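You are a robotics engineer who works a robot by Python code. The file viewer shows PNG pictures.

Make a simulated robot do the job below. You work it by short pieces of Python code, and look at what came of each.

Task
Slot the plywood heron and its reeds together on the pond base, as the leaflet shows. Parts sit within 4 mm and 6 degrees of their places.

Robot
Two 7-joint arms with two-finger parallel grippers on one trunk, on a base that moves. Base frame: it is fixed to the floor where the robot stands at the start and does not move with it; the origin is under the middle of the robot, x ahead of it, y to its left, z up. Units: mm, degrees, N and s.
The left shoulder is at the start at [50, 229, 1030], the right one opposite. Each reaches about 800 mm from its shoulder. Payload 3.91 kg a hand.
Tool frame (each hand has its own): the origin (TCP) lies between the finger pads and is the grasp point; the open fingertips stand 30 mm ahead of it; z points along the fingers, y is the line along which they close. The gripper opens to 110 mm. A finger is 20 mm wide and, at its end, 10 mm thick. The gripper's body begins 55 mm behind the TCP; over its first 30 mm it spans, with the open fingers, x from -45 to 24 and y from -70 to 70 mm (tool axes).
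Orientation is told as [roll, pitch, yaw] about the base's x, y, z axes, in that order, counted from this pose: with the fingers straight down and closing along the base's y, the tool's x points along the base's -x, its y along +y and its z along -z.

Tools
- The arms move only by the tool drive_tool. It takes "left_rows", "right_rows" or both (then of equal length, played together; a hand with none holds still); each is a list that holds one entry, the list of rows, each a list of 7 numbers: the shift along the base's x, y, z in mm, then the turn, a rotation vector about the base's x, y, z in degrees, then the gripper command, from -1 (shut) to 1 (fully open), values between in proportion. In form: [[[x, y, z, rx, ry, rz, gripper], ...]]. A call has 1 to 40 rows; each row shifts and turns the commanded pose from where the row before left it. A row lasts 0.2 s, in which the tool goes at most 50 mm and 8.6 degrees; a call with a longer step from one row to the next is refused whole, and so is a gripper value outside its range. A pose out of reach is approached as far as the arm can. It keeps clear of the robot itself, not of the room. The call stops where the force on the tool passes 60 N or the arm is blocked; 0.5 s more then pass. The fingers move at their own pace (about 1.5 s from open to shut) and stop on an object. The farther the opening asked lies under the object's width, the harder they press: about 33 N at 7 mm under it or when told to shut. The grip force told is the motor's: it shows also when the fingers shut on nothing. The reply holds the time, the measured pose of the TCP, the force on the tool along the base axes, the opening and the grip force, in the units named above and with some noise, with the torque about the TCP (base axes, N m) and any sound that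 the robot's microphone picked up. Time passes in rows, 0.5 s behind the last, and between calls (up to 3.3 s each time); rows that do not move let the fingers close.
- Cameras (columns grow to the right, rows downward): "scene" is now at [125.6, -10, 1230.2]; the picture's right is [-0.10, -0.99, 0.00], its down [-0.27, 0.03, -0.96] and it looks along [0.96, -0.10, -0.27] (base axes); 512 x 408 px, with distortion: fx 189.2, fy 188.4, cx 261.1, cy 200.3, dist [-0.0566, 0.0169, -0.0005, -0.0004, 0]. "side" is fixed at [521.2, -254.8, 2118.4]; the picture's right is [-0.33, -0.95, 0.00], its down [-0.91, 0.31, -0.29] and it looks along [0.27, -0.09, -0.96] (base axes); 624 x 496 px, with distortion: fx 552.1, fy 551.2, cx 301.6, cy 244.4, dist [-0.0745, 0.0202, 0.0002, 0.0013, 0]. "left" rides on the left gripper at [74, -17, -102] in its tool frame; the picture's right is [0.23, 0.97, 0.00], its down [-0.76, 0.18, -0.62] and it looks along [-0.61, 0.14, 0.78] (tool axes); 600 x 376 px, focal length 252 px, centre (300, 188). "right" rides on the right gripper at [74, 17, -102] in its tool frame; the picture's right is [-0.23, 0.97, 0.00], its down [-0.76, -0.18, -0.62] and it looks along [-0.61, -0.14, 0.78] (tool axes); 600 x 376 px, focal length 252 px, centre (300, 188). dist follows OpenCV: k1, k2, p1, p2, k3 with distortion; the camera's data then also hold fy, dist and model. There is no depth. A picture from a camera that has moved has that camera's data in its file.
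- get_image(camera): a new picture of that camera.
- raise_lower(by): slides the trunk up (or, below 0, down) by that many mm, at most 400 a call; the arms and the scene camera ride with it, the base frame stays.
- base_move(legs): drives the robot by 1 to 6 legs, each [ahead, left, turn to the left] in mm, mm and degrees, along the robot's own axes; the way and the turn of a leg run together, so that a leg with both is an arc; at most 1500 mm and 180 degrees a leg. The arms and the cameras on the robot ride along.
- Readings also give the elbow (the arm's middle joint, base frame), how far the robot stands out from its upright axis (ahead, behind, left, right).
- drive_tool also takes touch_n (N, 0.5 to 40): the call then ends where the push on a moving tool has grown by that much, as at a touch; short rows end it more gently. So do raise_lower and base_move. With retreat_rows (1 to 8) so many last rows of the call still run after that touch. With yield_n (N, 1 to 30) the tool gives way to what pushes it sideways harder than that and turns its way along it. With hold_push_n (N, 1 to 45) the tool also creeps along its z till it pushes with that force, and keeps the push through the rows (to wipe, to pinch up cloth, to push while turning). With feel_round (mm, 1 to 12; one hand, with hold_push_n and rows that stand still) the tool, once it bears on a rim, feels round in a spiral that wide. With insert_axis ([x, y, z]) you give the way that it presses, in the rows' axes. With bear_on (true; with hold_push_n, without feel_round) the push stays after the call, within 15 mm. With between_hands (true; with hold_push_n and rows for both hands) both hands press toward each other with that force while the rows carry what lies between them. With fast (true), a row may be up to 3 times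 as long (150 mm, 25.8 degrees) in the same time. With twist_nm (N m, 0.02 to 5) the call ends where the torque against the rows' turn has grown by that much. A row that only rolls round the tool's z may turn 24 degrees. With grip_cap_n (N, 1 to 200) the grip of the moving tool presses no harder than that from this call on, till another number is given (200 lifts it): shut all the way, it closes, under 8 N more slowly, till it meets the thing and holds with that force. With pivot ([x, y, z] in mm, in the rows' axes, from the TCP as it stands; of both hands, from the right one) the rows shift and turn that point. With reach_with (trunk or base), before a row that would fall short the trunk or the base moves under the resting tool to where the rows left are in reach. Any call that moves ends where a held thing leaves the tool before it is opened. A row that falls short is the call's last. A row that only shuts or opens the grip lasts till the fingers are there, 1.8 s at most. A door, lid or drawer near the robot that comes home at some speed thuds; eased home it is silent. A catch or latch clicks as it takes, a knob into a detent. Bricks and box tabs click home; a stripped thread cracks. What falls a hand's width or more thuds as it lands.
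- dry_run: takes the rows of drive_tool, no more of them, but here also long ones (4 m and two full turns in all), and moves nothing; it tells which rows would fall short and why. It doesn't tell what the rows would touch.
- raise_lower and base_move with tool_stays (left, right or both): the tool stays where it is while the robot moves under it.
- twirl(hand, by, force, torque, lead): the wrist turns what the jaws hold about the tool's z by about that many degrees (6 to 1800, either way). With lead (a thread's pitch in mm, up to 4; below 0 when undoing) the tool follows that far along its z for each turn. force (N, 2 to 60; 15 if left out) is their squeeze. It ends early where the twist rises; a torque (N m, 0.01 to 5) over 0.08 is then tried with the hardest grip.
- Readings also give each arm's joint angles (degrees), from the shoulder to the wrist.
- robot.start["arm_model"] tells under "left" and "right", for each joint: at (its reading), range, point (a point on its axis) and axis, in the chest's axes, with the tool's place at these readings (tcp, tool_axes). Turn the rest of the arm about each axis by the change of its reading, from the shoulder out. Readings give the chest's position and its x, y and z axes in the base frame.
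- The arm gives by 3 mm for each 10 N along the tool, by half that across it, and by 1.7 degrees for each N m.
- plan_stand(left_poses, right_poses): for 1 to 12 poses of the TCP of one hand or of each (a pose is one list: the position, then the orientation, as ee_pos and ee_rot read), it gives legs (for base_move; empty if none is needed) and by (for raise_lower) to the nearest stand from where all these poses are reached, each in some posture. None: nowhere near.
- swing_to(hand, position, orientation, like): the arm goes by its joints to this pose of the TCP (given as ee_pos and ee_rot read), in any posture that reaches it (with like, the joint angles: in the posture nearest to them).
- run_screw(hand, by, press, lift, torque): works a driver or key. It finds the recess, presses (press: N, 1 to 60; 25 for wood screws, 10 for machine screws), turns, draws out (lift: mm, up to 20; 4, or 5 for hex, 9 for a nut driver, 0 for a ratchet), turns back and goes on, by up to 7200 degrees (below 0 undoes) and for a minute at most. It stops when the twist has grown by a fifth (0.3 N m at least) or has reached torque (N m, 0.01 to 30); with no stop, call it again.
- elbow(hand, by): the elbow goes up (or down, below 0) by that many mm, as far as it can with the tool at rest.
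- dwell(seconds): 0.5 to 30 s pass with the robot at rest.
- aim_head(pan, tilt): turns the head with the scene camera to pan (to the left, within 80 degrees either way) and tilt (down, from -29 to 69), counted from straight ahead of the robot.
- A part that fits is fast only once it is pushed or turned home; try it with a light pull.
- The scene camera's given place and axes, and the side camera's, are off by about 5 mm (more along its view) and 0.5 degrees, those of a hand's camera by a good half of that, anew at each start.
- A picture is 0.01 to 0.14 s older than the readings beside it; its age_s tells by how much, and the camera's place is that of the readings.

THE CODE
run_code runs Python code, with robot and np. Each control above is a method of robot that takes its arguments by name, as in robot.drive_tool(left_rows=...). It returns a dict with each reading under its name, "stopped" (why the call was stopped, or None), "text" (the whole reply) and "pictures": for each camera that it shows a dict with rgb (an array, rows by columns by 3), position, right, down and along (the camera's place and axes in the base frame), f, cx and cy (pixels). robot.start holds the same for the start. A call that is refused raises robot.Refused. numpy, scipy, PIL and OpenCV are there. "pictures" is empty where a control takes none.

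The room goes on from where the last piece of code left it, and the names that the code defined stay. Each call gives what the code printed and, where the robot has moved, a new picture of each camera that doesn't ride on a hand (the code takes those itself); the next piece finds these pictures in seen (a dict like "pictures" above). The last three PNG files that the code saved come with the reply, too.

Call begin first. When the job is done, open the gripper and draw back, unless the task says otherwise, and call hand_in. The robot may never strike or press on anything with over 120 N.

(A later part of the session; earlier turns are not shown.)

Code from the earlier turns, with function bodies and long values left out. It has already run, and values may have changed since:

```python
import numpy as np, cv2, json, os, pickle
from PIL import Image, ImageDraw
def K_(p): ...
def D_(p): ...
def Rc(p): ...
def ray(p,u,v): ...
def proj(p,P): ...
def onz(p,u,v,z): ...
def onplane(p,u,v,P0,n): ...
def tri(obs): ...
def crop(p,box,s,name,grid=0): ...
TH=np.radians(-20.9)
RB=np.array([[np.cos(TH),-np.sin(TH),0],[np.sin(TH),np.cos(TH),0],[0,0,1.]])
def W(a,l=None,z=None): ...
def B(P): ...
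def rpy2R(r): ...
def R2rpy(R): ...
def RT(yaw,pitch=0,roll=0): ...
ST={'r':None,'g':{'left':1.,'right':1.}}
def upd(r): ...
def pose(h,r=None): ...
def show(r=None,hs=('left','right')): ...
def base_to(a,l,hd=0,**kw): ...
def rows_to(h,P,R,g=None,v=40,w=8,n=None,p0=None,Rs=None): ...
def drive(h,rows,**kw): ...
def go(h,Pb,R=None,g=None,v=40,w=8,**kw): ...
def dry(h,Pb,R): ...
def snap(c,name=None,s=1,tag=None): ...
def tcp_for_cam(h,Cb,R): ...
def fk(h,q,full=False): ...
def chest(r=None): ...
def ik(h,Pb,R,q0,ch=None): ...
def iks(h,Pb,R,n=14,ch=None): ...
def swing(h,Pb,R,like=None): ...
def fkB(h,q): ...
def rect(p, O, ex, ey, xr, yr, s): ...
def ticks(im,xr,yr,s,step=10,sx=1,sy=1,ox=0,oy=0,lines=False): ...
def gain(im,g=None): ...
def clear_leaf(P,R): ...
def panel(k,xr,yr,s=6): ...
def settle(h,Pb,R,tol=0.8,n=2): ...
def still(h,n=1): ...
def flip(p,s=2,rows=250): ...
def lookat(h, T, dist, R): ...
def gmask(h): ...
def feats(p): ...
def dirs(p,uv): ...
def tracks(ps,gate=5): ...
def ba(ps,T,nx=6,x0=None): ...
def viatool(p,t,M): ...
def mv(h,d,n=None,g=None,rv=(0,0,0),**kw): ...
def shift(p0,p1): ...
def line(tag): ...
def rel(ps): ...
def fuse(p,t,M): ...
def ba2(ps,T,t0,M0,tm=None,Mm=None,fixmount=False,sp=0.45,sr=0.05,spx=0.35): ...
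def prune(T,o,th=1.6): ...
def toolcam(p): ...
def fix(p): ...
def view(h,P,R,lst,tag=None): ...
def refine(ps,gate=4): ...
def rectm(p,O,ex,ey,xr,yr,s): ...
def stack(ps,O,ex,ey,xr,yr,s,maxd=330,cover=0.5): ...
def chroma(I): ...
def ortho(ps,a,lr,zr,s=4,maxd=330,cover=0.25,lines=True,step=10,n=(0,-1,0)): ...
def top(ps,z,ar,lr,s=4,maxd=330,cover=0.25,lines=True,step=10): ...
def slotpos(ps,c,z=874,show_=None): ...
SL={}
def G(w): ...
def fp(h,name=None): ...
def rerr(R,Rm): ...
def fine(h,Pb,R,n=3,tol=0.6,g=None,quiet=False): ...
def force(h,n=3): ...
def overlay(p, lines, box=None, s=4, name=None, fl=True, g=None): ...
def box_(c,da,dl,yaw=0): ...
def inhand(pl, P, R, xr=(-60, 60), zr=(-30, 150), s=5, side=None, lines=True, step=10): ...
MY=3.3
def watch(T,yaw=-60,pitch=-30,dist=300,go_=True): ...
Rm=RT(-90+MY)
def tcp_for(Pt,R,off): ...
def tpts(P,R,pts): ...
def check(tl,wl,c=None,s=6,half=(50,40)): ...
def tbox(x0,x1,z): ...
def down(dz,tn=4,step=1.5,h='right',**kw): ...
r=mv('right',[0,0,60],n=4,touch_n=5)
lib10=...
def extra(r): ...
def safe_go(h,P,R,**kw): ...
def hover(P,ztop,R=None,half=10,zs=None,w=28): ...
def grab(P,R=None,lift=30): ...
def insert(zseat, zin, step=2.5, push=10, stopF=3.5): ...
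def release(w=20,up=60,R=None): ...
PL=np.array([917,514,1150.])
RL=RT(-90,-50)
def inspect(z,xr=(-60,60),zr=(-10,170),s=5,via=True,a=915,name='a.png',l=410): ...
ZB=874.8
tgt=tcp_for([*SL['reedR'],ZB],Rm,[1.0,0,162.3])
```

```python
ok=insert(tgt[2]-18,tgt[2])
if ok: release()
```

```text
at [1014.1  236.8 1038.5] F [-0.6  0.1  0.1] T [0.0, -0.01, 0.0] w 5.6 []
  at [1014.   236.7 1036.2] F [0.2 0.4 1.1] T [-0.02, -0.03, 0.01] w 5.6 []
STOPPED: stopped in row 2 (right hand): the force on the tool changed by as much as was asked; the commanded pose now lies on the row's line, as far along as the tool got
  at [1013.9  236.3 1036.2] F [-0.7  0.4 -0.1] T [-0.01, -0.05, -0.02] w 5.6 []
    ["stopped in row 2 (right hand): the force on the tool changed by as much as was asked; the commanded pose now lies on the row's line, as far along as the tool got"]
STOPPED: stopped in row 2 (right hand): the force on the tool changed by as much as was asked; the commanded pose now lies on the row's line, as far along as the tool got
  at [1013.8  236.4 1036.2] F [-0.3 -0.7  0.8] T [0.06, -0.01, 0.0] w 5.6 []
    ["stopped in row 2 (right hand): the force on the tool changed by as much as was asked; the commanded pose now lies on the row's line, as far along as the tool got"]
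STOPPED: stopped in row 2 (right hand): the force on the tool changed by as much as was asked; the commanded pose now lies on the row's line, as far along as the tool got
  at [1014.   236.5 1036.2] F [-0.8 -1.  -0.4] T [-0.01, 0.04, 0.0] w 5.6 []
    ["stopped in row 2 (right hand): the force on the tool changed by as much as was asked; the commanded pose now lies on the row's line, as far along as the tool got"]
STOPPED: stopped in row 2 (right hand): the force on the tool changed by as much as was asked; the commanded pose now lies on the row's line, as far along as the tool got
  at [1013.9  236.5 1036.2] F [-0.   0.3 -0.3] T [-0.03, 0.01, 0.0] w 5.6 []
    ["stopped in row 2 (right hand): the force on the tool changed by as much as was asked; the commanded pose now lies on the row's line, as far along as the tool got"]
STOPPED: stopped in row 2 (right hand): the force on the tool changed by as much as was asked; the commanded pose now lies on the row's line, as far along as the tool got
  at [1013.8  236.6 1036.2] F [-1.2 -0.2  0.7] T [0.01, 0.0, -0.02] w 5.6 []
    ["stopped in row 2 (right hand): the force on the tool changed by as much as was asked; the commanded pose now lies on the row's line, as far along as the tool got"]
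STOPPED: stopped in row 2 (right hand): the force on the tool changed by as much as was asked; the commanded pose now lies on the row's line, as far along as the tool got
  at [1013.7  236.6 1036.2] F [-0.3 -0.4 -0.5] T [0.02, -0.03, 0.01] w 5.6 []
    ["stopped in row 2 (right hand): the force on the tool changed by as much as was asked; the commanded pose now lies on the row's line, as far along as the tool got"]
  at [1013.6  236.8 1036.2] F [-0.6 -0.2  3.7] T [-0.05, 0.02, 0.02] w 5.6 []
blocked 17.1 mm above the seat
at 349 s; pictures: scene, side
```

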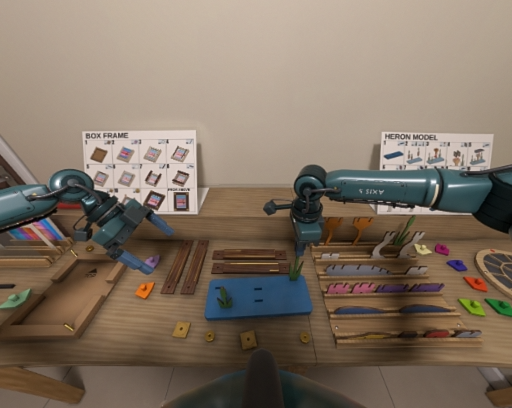

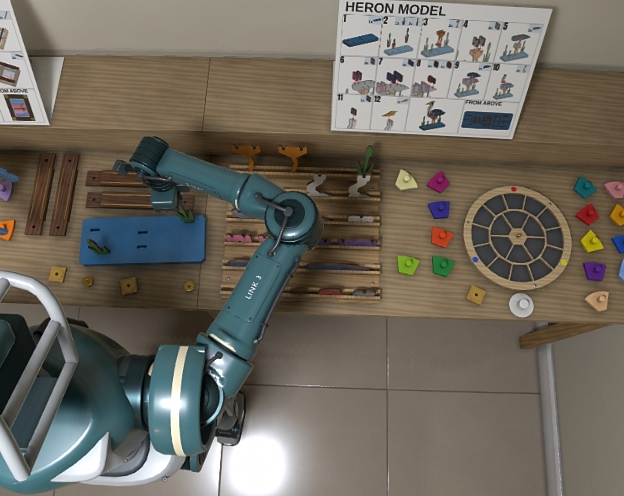

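```python
lib11=r'''
def drive(h,rows,**kw):
    r=None
    for i in range(0,len(rows),40):
        r=upd(robot.drive_tool(**{h+'_rows':[rows[i:i+40]]},**kw))
        ST['g'][h]=rows[min(i+39,len(rows)-1)][6]
        if r['stopped']:
            if 'touch_n' not in kw: print('STOPPED:',r['stopped'])
            break
    return r
def down(dz,tn=4,step=1.5,h='right',**kw):
    n=int(np.ceil(abs(dz)/step)); r=mv(h,[0,0,-dz],n=n,touch_n=tn,**kw); F,Tq=force(h,4); p,R=fp(h)
    print('  at',p,'F',F,'T',np.round(Tq,2).tolist(),'w',ST['r'][h+'_grip_width'],'TOUCH' if r['stopped'] else '',[x for x in extra(r) if 'changed by as much' not in x] or ''); return r,p,F
def insert(zseat,step=2.5,push=9,stopF=3.5,tol=2.6):
    p,_=fp('right')
    for i in range(30):
        r,p,F=down(step,tn=stopF+3,step=step/3)
        lat=np.array([F[0],F[1],0.])
        if F[2]>stopF or r['stopped']:
            if p[2]-zseat<tol: break
            print('blocked',round(p[2]-zseat,1),'mm above the seat'); return False
        if p[2]<zseat-3.5: print('no seat found'); return False
        if np.linalg.norm(lat)>1.5: mv('right',np.clip(lat*0.25,-1,1))
    for i in range(4):
        if F[2]>push-1.5: break
        r,p,F=down(min(2,(push-F[2])*0.4),tn=15,step=1)
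    print('seated at',p,'expected',round(zseat,1)); return True
'''
open('lib11.py','w').write(lib11); exec(lib11)
mv('right',[0,0,3.5],n=2); mv('right',[0,1.0,0]); print(fp('right')[0])
ok=insert(tgt[2]-18)
```

```text
[1013.3  237.3 1037. ]
  at [1013.4  237.  1035. ] F [ 0.   0.5 -0.4] T [-0.02, -0.01, 0.0] w 5.6  
  at [1014.2  236.8 1032.7] F [0.  0.2 2.1] T [0.14, 0.03, 0.01] w 5.6  
  at [1013.1  236.  1030.5] F [-0.8 -1.   0.6] T [0.06, 0.0, 0.0] w 5.6  
  at [1013.3  236.8 1027.7] F [-0.3  0.6  0.3] T [0.02, -0.03, 0.01] w 5.6  
  at [1014.1  236.7 1024.8] F [-0.6  0.3  0.6] T [-0.01, -0.0, 0.02] w 5.6  
  at [1014.3  237.4 1023. ] F [-0.6 -0.1 -0.5] T [0.02, -0.0, -0.02] w 5.6  
  at [1012.6  236.9 1021. ] F [ 0.  -0.1  0.2] T [0.01, -0.03, 0.04] w 5.6  
  at [1013.8  237.1 1019.2] F [-1.1 -0.7  2.3] T [-0.03, 0.05, 0.01] w 5.6  
  at [1013.6  237.2 1019.1] F [-0.6 -0.9  6.2] T [-0.06, 0.06, -0.01] w 5.6  
  at [1013.6  237.4 1019.1] F [-0.6 -0.8  9.4] T [-0.09, 0.08, 0.01] w 5.6  
seated at [1013.6  237.4 1019.1] expected 1019.1
at 368 s; pictures: scene, side
```

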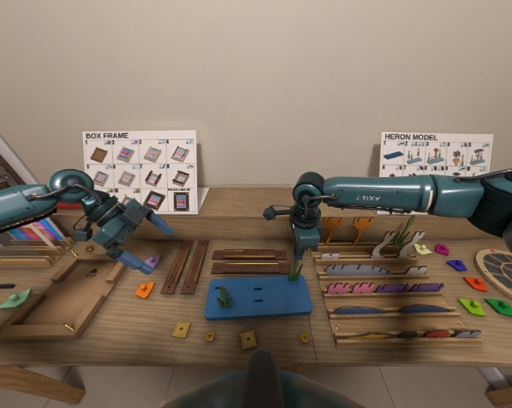

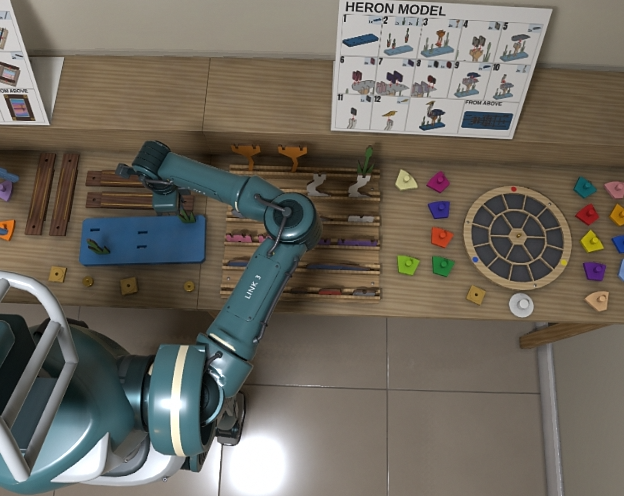

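```python
release()
safe_go('right',[950,170,1140],RT(-90))
safe_go('left',[900,620,1160],RT(-90,-35))
base_to(550,150)
hover([1152.2,-180.3,1017],1023,half=3.5,zs=1120); show()
```

```text
release at [1014.3  236.5 1018.4] [-0.   0.1  2.6]
[] [1013.3  237.1 1077.7]
fine 2 err [ 0.3  0.  -0.1] [ 0.1  0.3 -0. ]
left B [ 899.7  541.  1159. ] rpy [  0.  -35.  -90.2] F [ 0.4 -0.4 -0.3] w 109.9 0.1 q [ 96  85 -81 118 -54  82 125] elb [ 643.9  800.9 1248. ]
right B [1151.8 -181.3 1063.2] rpy [ -0.3   0.1 -90. ] F [ 1.2 -0.6 -0.2] w 28.7 0.1 q [ 93  39 -97  37 -85  90 -93] elb [ 853.6 -148.6 1252.8]
t 385.9 robot [551.9 263.8] 0.0 chest z 1241.4 out [656.0, 295.0, 598.0, 490.0] stopped None
at 386 s; pictures: scene, side, b.png
```

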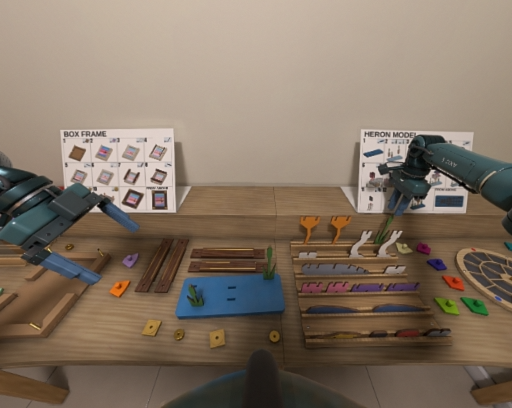

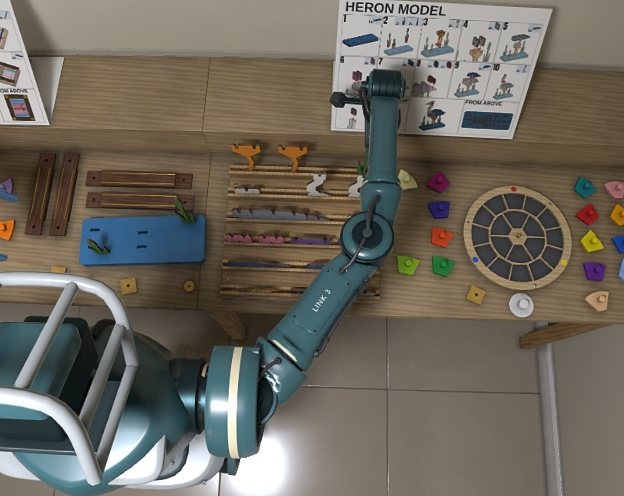

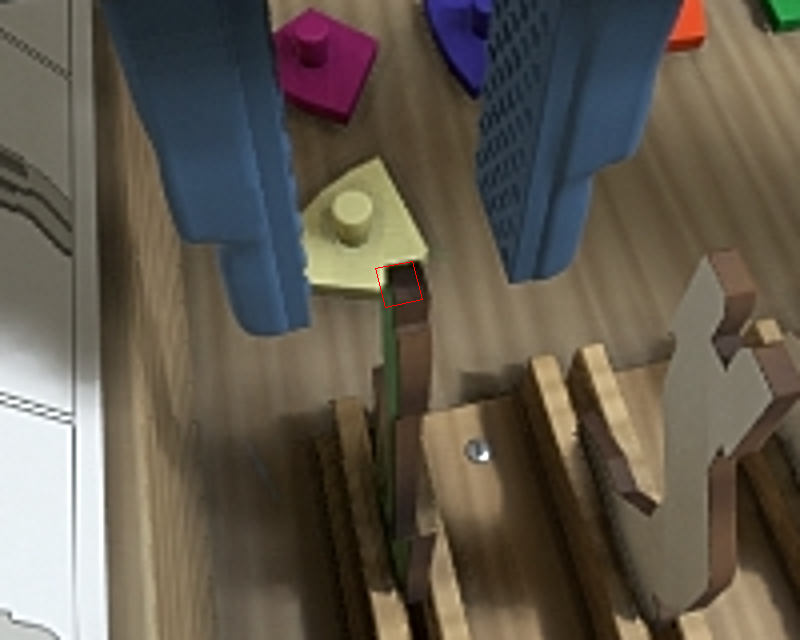

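```python
_bt=base_to
def base_to(a,l,hd=0,**kw):
    r=_bt(a,l,hd,**kw); x=r['robot x, y, heading']; print('base at',B([x[0],x[1],0])[:2],round(x[2]-np.degrees(TH),1),r['stopped'],extra(r)); return r
v=[]
for P,R in (([860,560,1060],RT(-90,-10)),([850,620,1060],RT(-100,-10,0))):
    q,e,m,el=ik('left',P,R,np.array(ST['r']['left_joint angles'])); print(q,m)
    if m>3: view('left',P,R,v)
Image.fromarray(np.vstack([gain(flip(p)) for p in v])).save('a.png'); show()
```

```text
[ 79.3  86.2 -77.7 133.4 -82.6  84.4 136.8] 10.570397296594763
[ 29.9  99.4 -33.3 128.4 -76.1  78.8 111.6] 15.556969733317402
short by 3.6 []
left B [ 849.4  621.4 1062. ] rpy [  0.1  -9.9 -99.8] F [ 0.7  0.2 -0.8] w 109.9 0.0 q [ 86  95 -85 128 -80  87 113] elb [ 592.5  803.6 1243.2]
right B [1151.6 -181.3 1063.2] rpy [ -0.3   0.1 -90. ] F [0.3 0.3 0.7] w 28.7 0.1 q [ 93  39 -97  37 -85  90 -93] elb [ 854.5 -145.8 1251.6]
t 388.6 robot [551.8 263.8] 0.0 chest z 1241.4 out [656.0, 295.0, 601.0, 490.0] stopped None
at 389 s; pictures: scene, side, a.png
```

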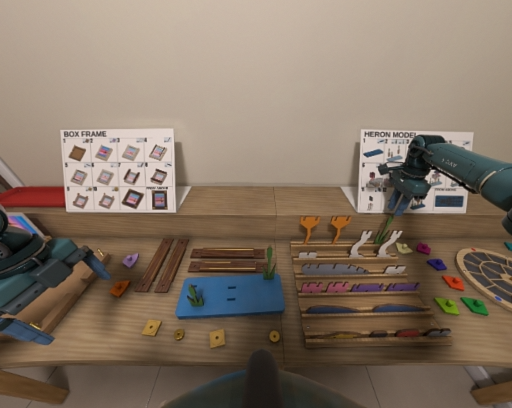

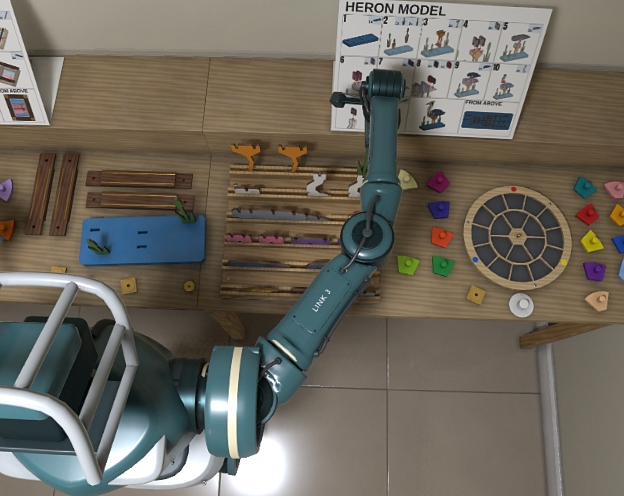

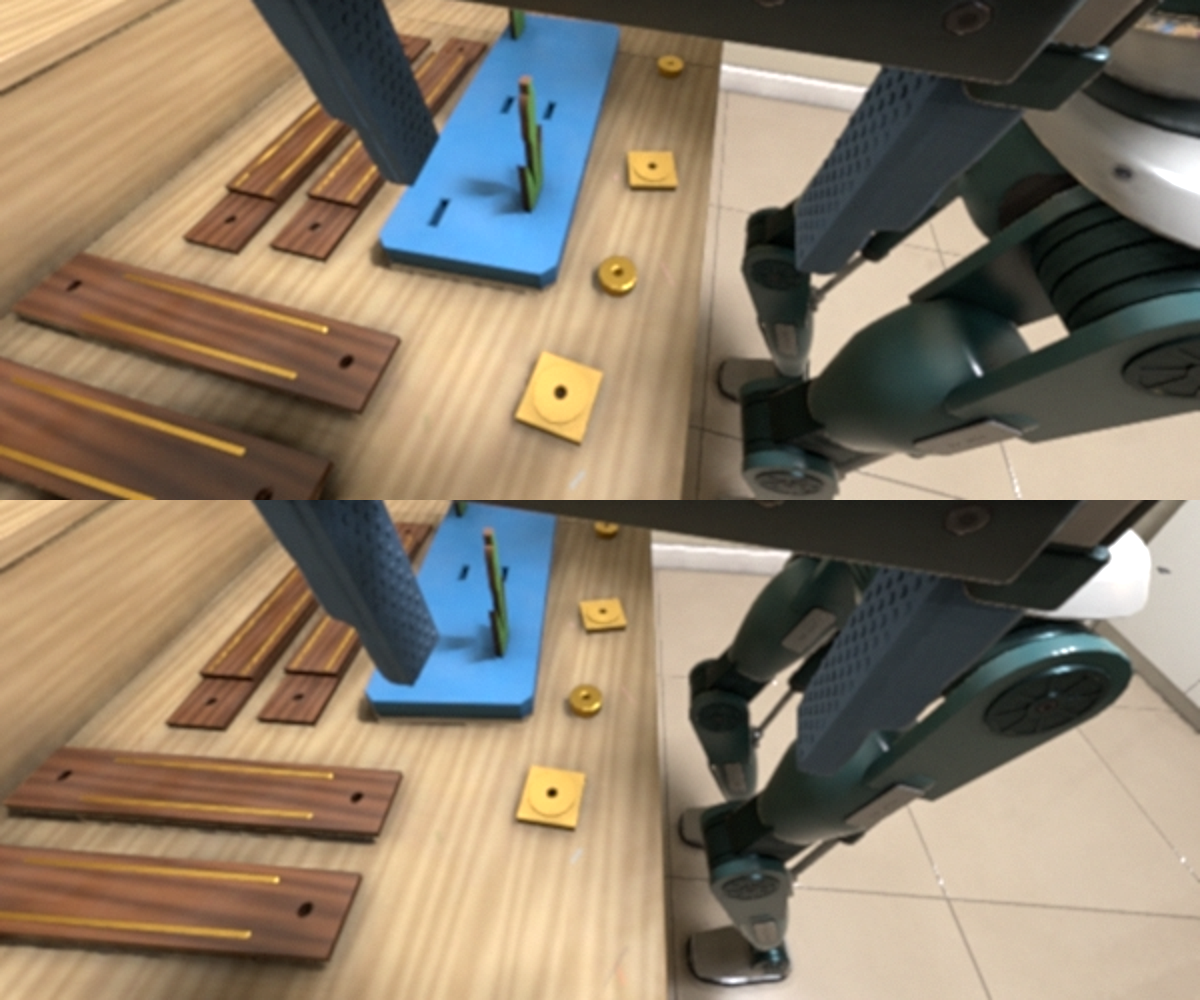

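```python
print(B(onz(seen['side'],240,338,0)), B(onz(seen['side'],228,334,0)))
safe_go('left',[900,560,1160],RT(-90,-35))
pg,Rg=grab([1152.0,-180.3,1017])
mv('right',[0,0,20]); safe_go('right',[1135,-170,1190],RT(-90)); safe_go('right',[930,60,1210],RT(-90))
r=base_to(540,350); print(r['time'])
inspect(1185); show()
```

```text
[837.3 192.5   0. ] [850.9 239.6   0. ]
['stops so far: 1']
fine 1 err [-0.  -0.7  0.9] [-0.4 -0.2 -0. ]
gripped at [1151.8 -180.5 1017.6] F [-0.7 -0.2  0.1] w 5.3
lifted [1152.1 -181.6 1046.9] [ 0.5  0.7 -0.4] ['stops so far: 1']
Traceback (most recent call last):
  File "code52", line 4, in <module>
    pg,Rg=grab([1152.0,-180.3,1017])
          ~~~~^^^^^^^^^^^^^^^^^^^^^^
RuntimeError: lift
at 398 s; pictures: scene, side
```

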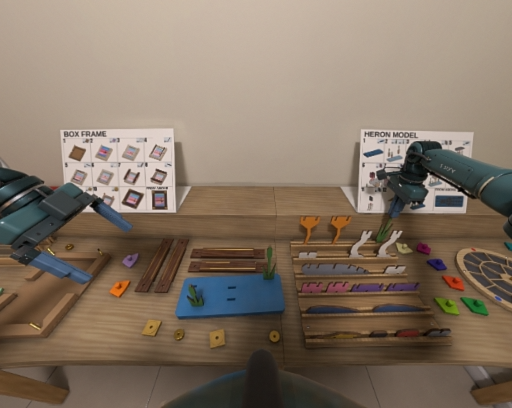

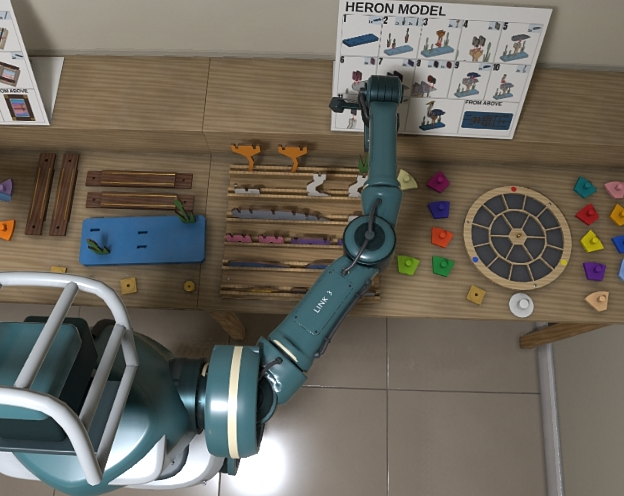

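```python
lib12=r'''
NST=[1]
def extra(r):
    known=('time','left_','right_','trunk','robot x','stands','chest','head pan','right joints','left joints')
    return [l for l in r['text'].split('\n') if not l.startswith(known) and l!='stops so far: %d'%NST[0]]
'''
open('lib12.py','w').write(lib12); exec(lib12)
mv('right',[0,0,20]); safe_go('right',[1130,-165,1190],RT(-90)); safe_go('right',[950,60,1215],RT(-90))
r=base_to(530,264); r=base_to(530,350)
inspect(1185); show()
```

```text
short by 3.6 []
base at [534.6 261.7] 0.0 None []
base at [525.9 350.4] -0.2 None []
left B [ 915.2  516.3 1150. ] rpy [  0.4 -50.1 -90.3] F [ 0.1 -0.7  0. ] w 109.9 0.0 q [ 84  71 -77 118 -52  62 130] elb [ 696.7  863.2 1233.2]
right B [ 914.   411.2 1185.5] rpy [0.  0.1 0.3] F [-0.1 -0.1  0. ] w 5.3 32.8 q [106   4 -84  88 -74  98 -95] elb [ 867.7  113.8 1328.7]
t 410.1 robot [525.9 350.7] -0.2 chest z 1241.1 out [459.0, 295.0, 580.0, 295.0] stopped None
at 410 s; pictures: scene, side, a.png
```

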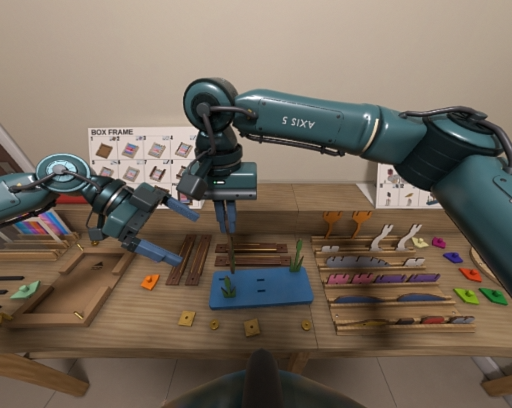

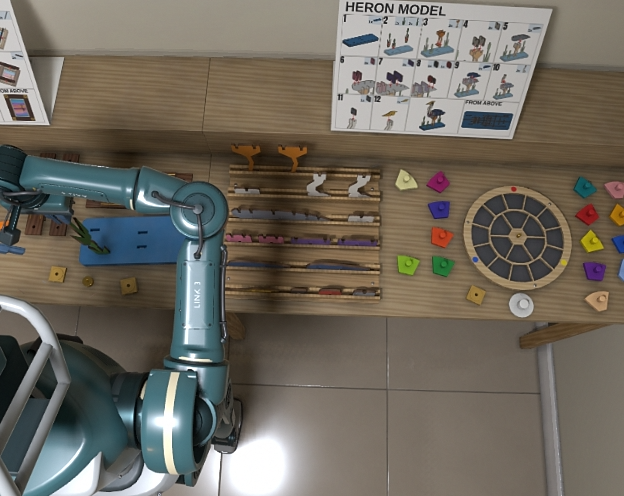

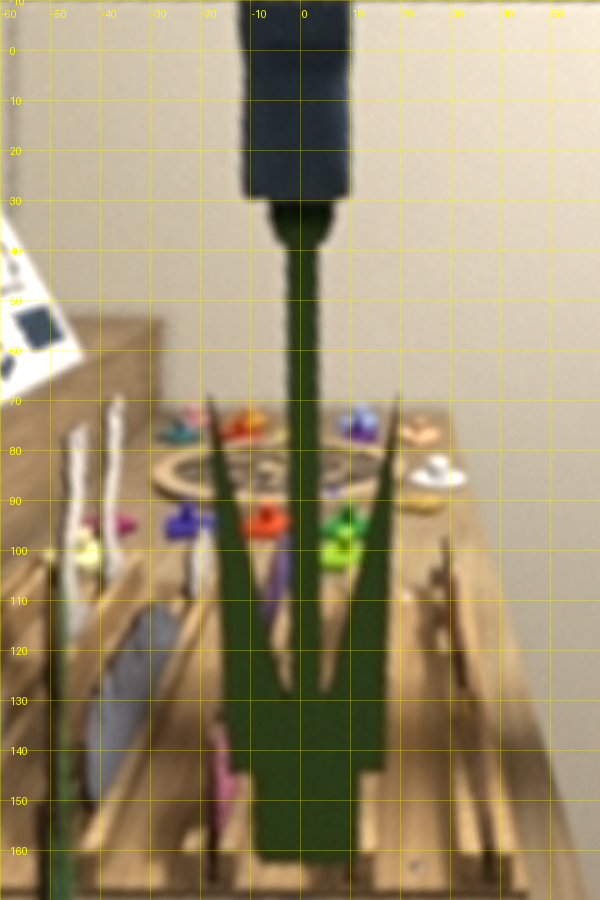

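```python
safe_go('left',[960,660,1080],RT(-90,-30))
tgt=tcp_for([*SL['reedL'],ZB],Rm,[1.2,0,162.2]); print(tgt)
safe_go('right',[987,455,1180],RT(-45)); safe_go('right',tgt+[0,0,110],Rm); go('right',tgt+[0,0,15],Rm); fine('right',tgt+[0,0,3],Rm); show()
pl,pr=check([tbox(-9.8,12.2,162.2)],[box_([*SL['reedL'],ZB],3.3,11.3,MY)],s=8,half=(35,30))
ok=insert(tgt[2]-18)
```

```text
[ 986.6  464.  1037. ]
fine 3 err [-0.1  0.1 -0.2] [0.1 0.4 0.3]
left B [ 960.4  659.  1081.7] rpy [ -0.4 -30.1 -89.6] F [ 0.2  0.2 -0.1] w 109.9 0.0 q [ 84  74 -82 100 -64  80 115] elb [ 685.1  869.4 1230.7]
right B [ 985.4  463.6 1039.3] rpy [ -0.4   0.1 -86.4] F [0.  0.  0.3] w 5.3 33.0 q [  96   -9 -101   65  -79   82  -22] elb [ 877.4  186.4 1267.8]
t 419.4 robot [525.9 350.7] -0.2 chest z 1241.0 out [518.0, 295.0, 581.0, 295.0] stopped None
  at [ 986.7  464.1 1038.2] F [ 0.2  0.3 -0.3] T [-0.01, 0.03, -0.02] w 5.3  
  at [ 985.7  464.  1036.4] F [ 0.3 -0.4  3.9] T [0.02, 0.02, 0.03] w 5.3  
blocked 17.4 mm above the seat
at 423 s; pictures: scene, side, a.png
```

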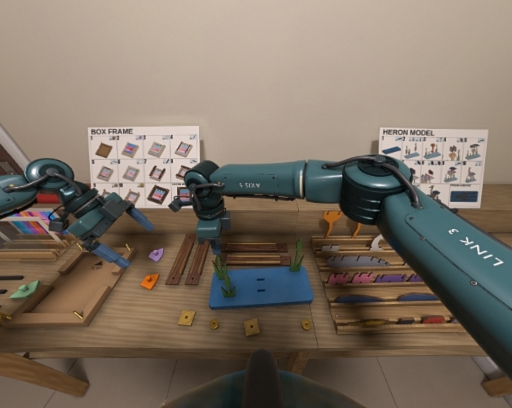

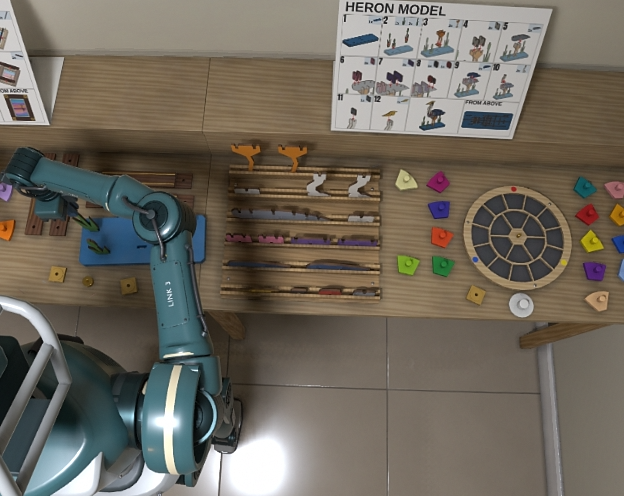

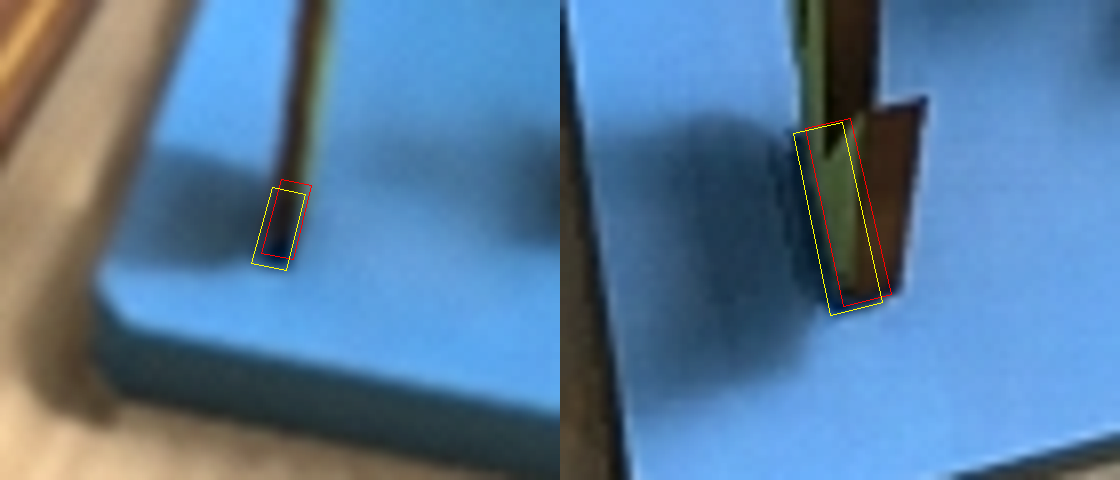

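```python
lib13=r'''
def tip(off):
    P,R=fp('right'); return P+RB.T@R@np.array(off,float),R
def aim(off,Pt,R,n=4,tol=0.45):
    # steer a point of the held part (tool frame) to Pt; the orientation first
    for i in range(n+1):
        t,Rr=tip(off); d=np.array(Pt)-t; rv=rerr(R,Rr)
        if (np.abs(d[:2]).max()<tol and abs(d[2])<1.3 and np.linalg.norm(rv)<0.45) or i==n: break
        if np.linalg.norm(rv)>0.4 and i<2:
            mv('right',d-np.cross(np.radians(B(rv)),RB.T@Rr@np.array(off,float)),rv=B(rv))
        else: mv('right',d*(1 if i==0 else 0.75))
        still('right')
    print('aim',i,'tip err',-d,'rot err',-B(rv)); return t
'''
open('lib13.py','w').write(lib13); exec(lib13)
mv('right',[0,0,4],n=2)
off=[1.2,0,162.2]
aim(off,[*SL['reedL'],ZB+2],Rm)
pl,pr=check([tbox(-9.8,12.2,162.2)],[box_([*SL['reedL'],ZB],3.3,11.3,MY)],s=8,half=(35,30))
ok=insert(tgt[2]-18)
```

```text
aim 3 tip err [-0.2  0.  -0.2] rot err [ 0.  -0.1  0.2]
  at [ 986.   463.8 1037.3] F [-0.1 -0.5 -0.6] T [-0.02, 0.02, -0.02] w 5.3  
  at [ 985.7  463.8 1035.5] F [0.3 0.6 3.3] T [-0.0, -0.02, -0.01] w 5.3  
  at [ 986.5  464.2 1035.3] F [-0.2  0.   8.6] T [-0.12, -0.0, 0.0] w 5.3  
blocked 16.3 mm above the seat
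at 432 s; pictures: scene, side, a.png
```

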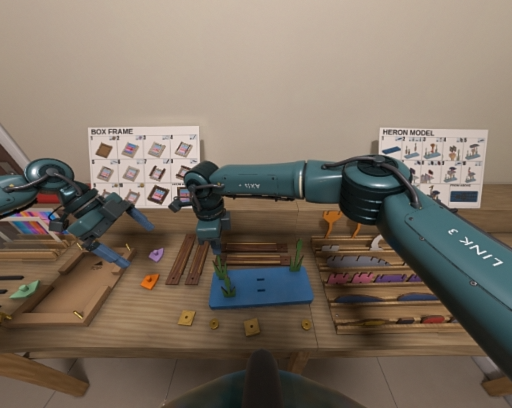

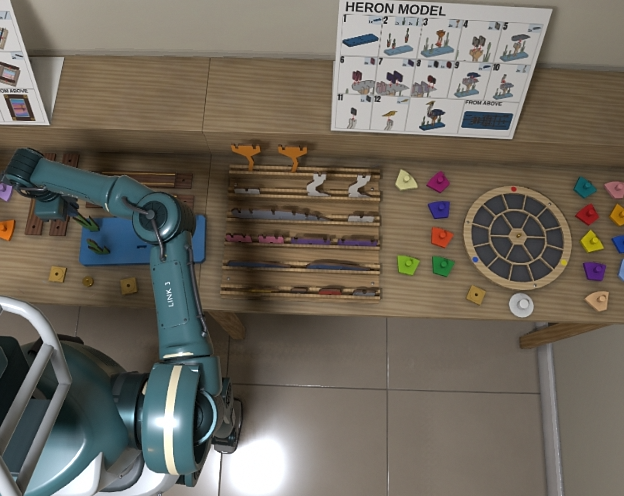

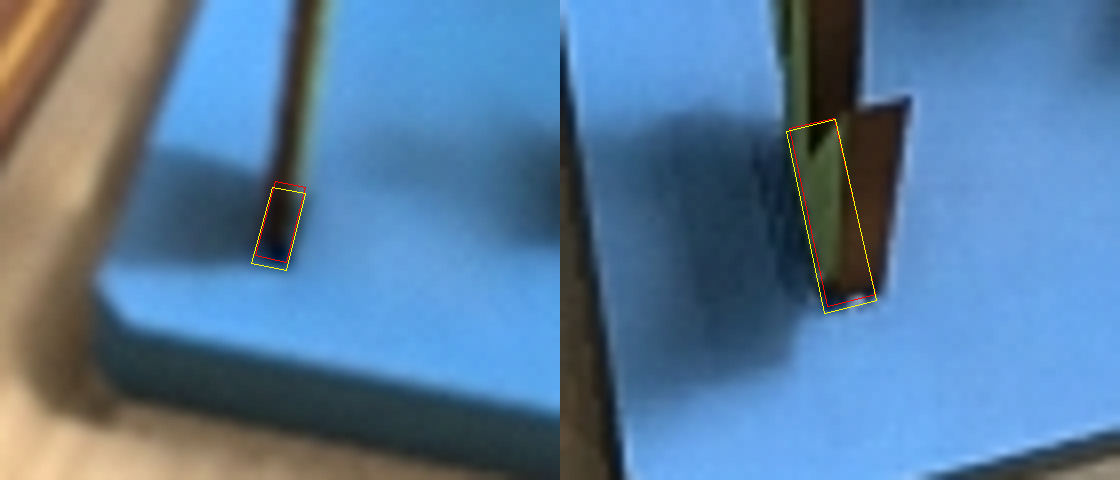

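```python
mv('right',[0,0,3.2],n=2); mv('right',[0,0.8,0]); print(force('right'),tip(off)[0])
ok=insert(tgt[2]-18)
```

```text
(array([-0.9, -1.3,  3. ]), array([-0.1, -0. ,  0. ])) [986.7 465.9 872.8]
  at [ 986.5  465.2 1035. ] F [-0.5  0.2  6.6] T [-0.12, -0.02, 0.01] w 5.3  
blocked 16.0 mm above the seat
at 435 s; pictures: scene, side
```

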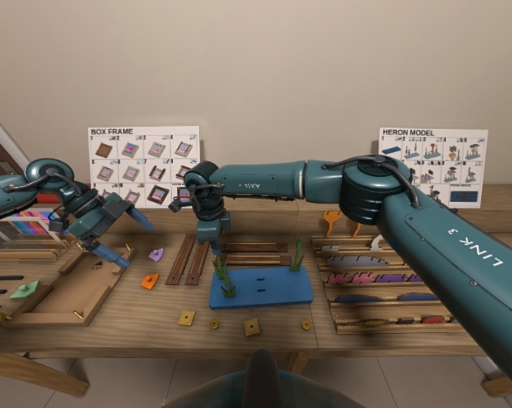

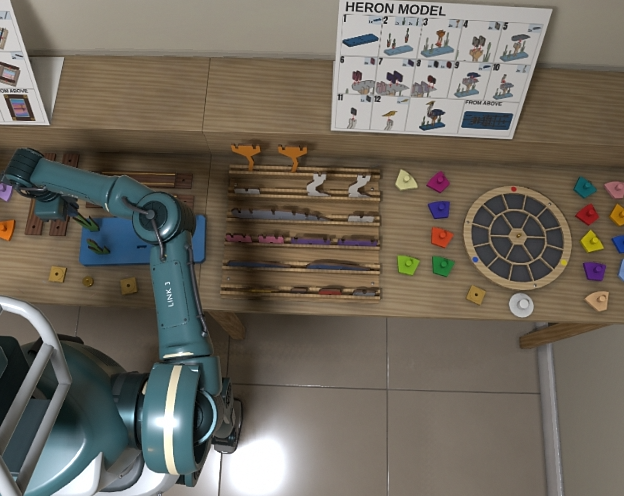

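```python
lib14=r'''
def setload(f=2.0,n=4):
    for i in range(n):
        F,_=force('right',4)
        if abs(F[2]-f)<0.9: break
        mv('right',[0,0,np.clip((F[2]-f)*0.45,-1,3)])
    return F
def wiggle(ra,rl=None,n=8):
    rl=ra if rl is None else rl
    pts=[np.zeros(3)]+[np.array([ra*np.sin(t),rl*np.cos(t),0]) for t in np.linspace(0,2*np.pi,n+1)]+[np.zeros(3)]
    rows=[[*map(float,W(b-a)),0,0,0,ST['g']['right']] for a,b in zip(pts[:-1],pts[1:])]
    r=drive('right',rows); F,Tq=force('right',4); p,_=fp('right'); print('  wiggled',ra,rl,p,F,np.round(Tq,2).tolist(),extra(r) or ''); return p,F
'''
open('lib14.py','w').write(lib14); exec(lib14)
print(setload(2.0)); p,F=wiggle(1.5)
if F[2]<1: ok=insert(tgt[2]-18)
```

```text
[ 0.1 -1.   2.7]
  wiggled 1.5 1.5 [ 987.   464.2 1034.9] [0.7 0.1 0.5] [0.0, 0.0, -0.01] 
  at [ 986.8  465.2 1033.2] F [-0.5 -0.6  0.1] T [-0.0, 0.03, 0.04] w 5.3  
  at [ 985.4  464.5 1029.1] F [ 0.7 -0.9 -0.4] T [-0.03, -0.04, -0.02] w 5.3  
  at [ 986.1  464.4 1026.6] F [-0.9 -0.5  0.1] T [-0.02, 0.02, 0.02] w 5.3  
  at [ 985.3  464.4 1025.9] F [ 0.4 -0.9 -0.1] T [-0.04, -0.0, -0.01] w 5.3  
  at [ 986.   464.4 1022.9] F [-0.4 -0.6  0. ] T [0.01, -0.02, 0.01] w 5.3  
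  at [ 986.   464.5 1020.2] F [ 0.1 -0.5  0.4] T [-0.04, -0.0, -0.04] w 5.3  
  at [ 985.7  464.7 1019.3] F [-0.8  0.3  0.1] T [-0.01, -0.01, 0.02] w 5.3  
  at [ 985.7  465.3 1019. ] F [ 0.1 -0.6  7. ] T [-0.14, -0.02, 0.02] w 5.3  
  at [ 985.6  465.3 1018.9] F [ 0.1 -1.   8.7] T [-0.17, -0.01, 0.0] w 5.3  
seated at [ 985.6  465.3 1018.9] expected 1019.0
at 457 s; pictures: scene, side
```

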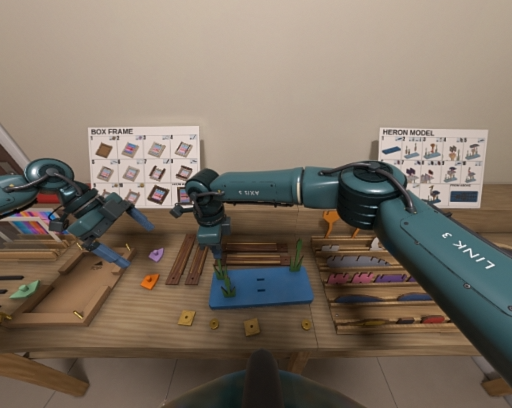

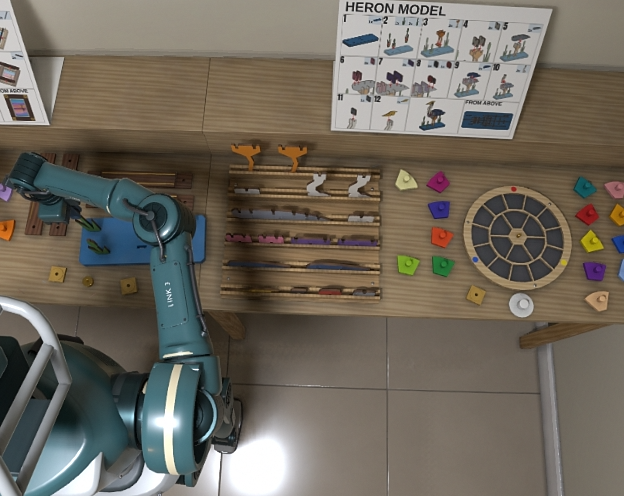

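```python
lib15=r'''
def seat(zseat,tries=(1.3,2.0,2.6),**kw):
    ok=insert(zseat,**kw)
    for r_ in tries:
        if ok: break
        setload(2.0); p,F=wiggle(r_)
        ok=insert(zseat,**kw)
    return ok
'''
open('lib15.py','w').write(lib15); exec(lib15)
release()
safe_go('right',[970,400,1150],RT(-90)); safe_go('right',[1050,120,1130],RT(-90))
hover([1152.3,97.6,1015],1013,half=15,zs=1090); show()
```

```text
release at [ 985.7  465.1 1019.1] [0.2 0.5 2.6]
[] [ 985.9  465.9 1077.2]
fine 2 err [-0.7 -0.  -0.1] [ 0.2 -0.2 -0.2]
left B [ 958.8  659.2 1081.4] rpy [ -0.4 -30.1 -89.6] F [ 0.5  0.1 -0.5] w 109.9 0.1 q [ 84  74 -82 100 -64  79 115] elb [ 681.8  870.5 1229. ]
right B [1150.5   97.5 1052.8] rpy [  0.2   0.2 -90.3] F [0.3 0.2 0. ] w 28.6 0.1 q [  94   25 -101   47  -81   86  -69] elb [ 862.1    8.6 1258.9]
t 469.0 robot [525.9 350.7] -0.2 chest z 1240.9 out [682.0, 295.0, 582.0, 405.0] stopped None
at 469 s; pictures: scene, side, b.png
```

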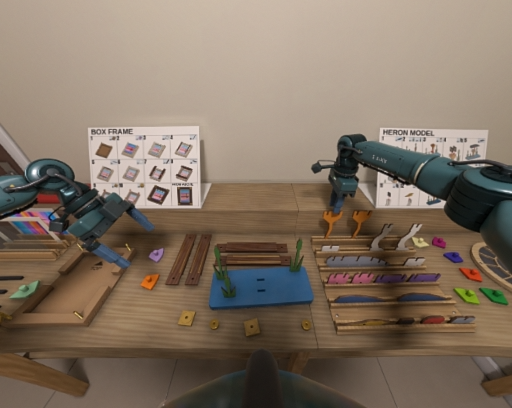

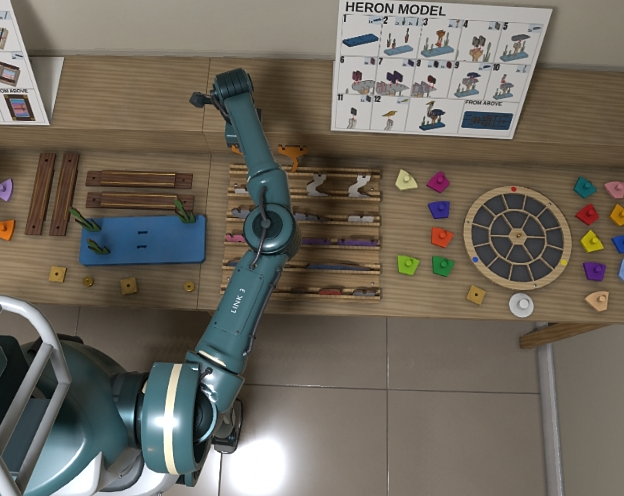

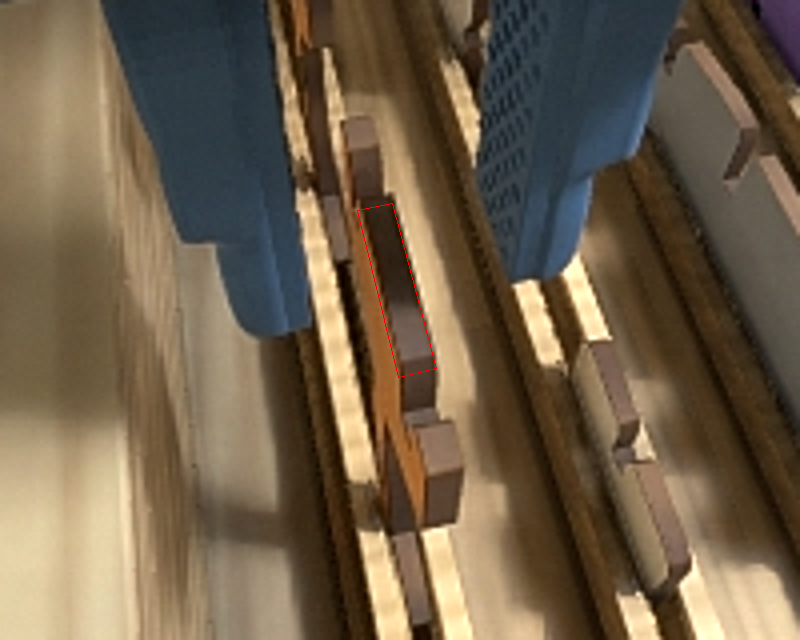

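```python
pg,Rg=grab([1152.3,97.6,1015]); print(R2rpy(RB.T@Rg))
safe_go('right',[1148,97,1100],RT(-90)); safe_go('right',[1000,90,1200],RT(-90))
inspect(1200); show()
```

```text
fine 1 err [-0.2 -0.3  0.5] [-0.   0.2  0.1]
gripped at [1152.2   97.2 1015.6] F [-0.7 -0.2  0.2] w 5.1
lifted [1153.4   97.  1044.6] [-0.5  1.1 -0.5] []
[ -0.2  -0.  -89.9]
short by 3.1 []
left B [ 918.4  513.2 1151. ] rpy [  0.1 -49.9 -90.1] F [-0.2 -0.2  0.1] w 109.9 0.0 q [ 82  70 -75 117 -53  62 131] elb [ 698.   862.7 1228.1]
right B [ 913.9  410.4 1199.9] rpy [ 0.2 -0.3  0.2] F [-0.2 -0.2 -0.3] w 5.1 32.6 q [108   4 -84  87 -72  98 -95] elb [ 870.7  116.9 1341.3]
t 485.0 robot [525.9 350.7] -0.2 chest z 1240.2 out [462.0, 295.0, 579.0, 295.0] stopped None
at 485 s; pictures: scene, side, a.png
```

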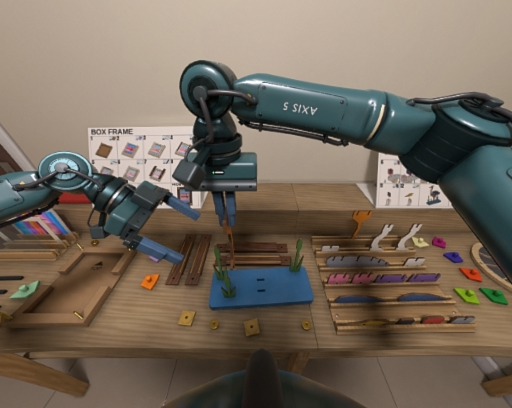

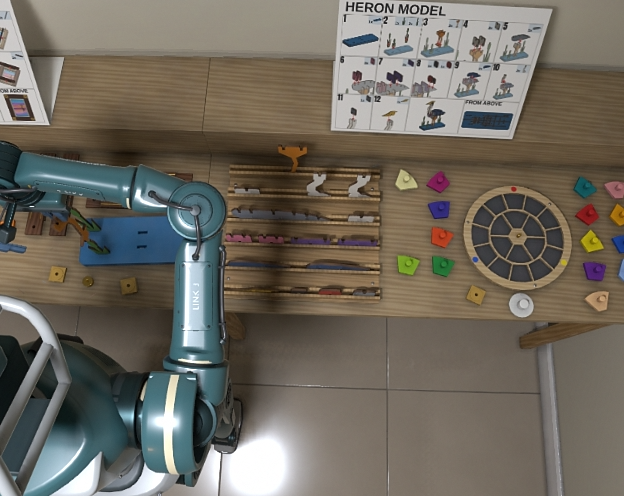

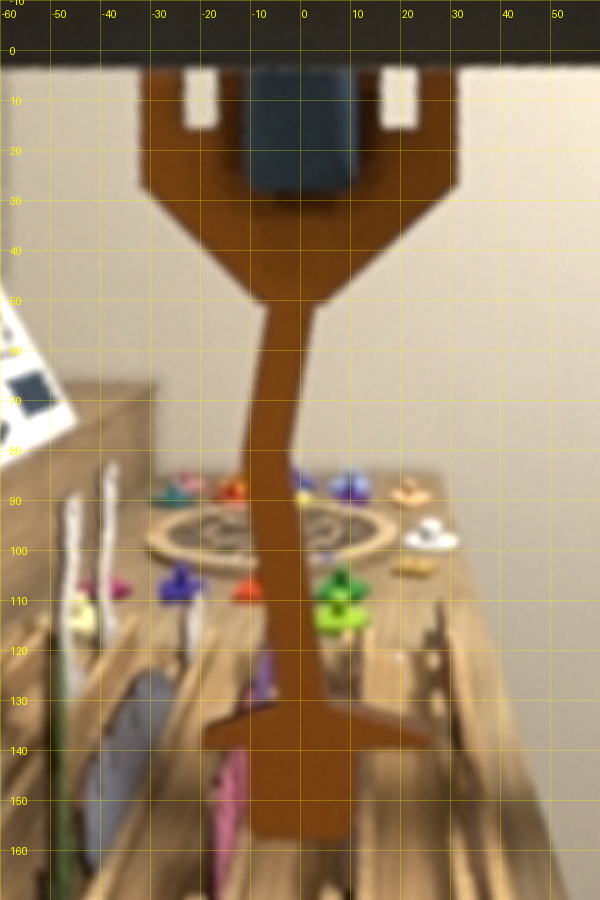

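```python
safe_go('left',[955,640,1090],RT(-90,-35))
off=[0.5,0,159.2]; S_=SL['legB']+[0,0.3]
tgt=tcp_for([*S_,ZB],Rm,off); print(tgt)
safe_go('right',[975,350,1190],RT(-45)); safe_go('right',tgt+[0,0,110],Rm); go('right',tgt+[0,0,15],Rm); aim(off,[*S_,ZB+3],Rm)
pl,pr=check([tbox(-10.5,11.5,159.2)],[box_([*S_,ZB],3.3,11.3,MY)],s=8,half=(35,30))
ok=seat(tgt[2]-18); print(ok)
```

```text
[ 983.6  346.9 1034. ]
aim 4 tip err [ 0.7 -0.9 -0.1] rot err [-0.1 -0.1 -0. ]
  at [ 984.   346.7 1035.9] F [-0.2 -0.5  0. ] T [0.03, 0.0, 0.01] w 5.1  
  at [ 984.4  346.8 1033. ] F [-1.   0.3  0.1] T [0.03, -0.05, -0.02] w 5.1  
  at [ 984.5  346.8 1032.3] F [-0.3  0.1  4.8] T [-0.13, 0.03, 0.01] w 5.1  
blocked 16.3 mm above the seat
  wiggled 1.3 1.3 [ 983.9  346.9 1029.4] [-0.3  0.6  0.2] [0.05, 0.07, 0.03] 
  at [ 984.4  346.  1027.5] F [-0.5  1.8 -0.7] T [0.22, 0.04, 0.01] w 5.1  
  at [ 984.5  345.9 1025. ] F [-0.5  0.7 -1.2] T [0.07, 0.03, 0.0] w 5.1  
  at [ 984.   346.9 1022.3] F [-0.   1.5 -0.1] T [0.26, 0.01, 0.0] w 5.1  
  at [ 984.2  347.6 1019.5] F [-0.3 -0.9  0.8] T [0.07, 0.1, -0.01] w 5.1  
  at [ 984.2  346.5 1017.3] F [-0.7  0.8  0.2] T [0.1, 0.04, -0.02] w 5.1  
  at [ 984.1  347.5 1015.9] F [-0.2  0.5  2.2] T [0.07, 0.02, 0.01] w 5.1  
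  at [ 984.   347.7 1015.9] F [-0.5  0.1  6.8] T [0.0, -0.01, -0.01] w 5.1  
  at [ 984.   347.5 1015.8] F [0.2 1.1 8.5] T [-0.0, 0.01, -0.04] w 5.1  
seated at [ 984.   347.5 1015.8] expected 1016.0
True
at 523 s; pictures: scene, side, a.png
```

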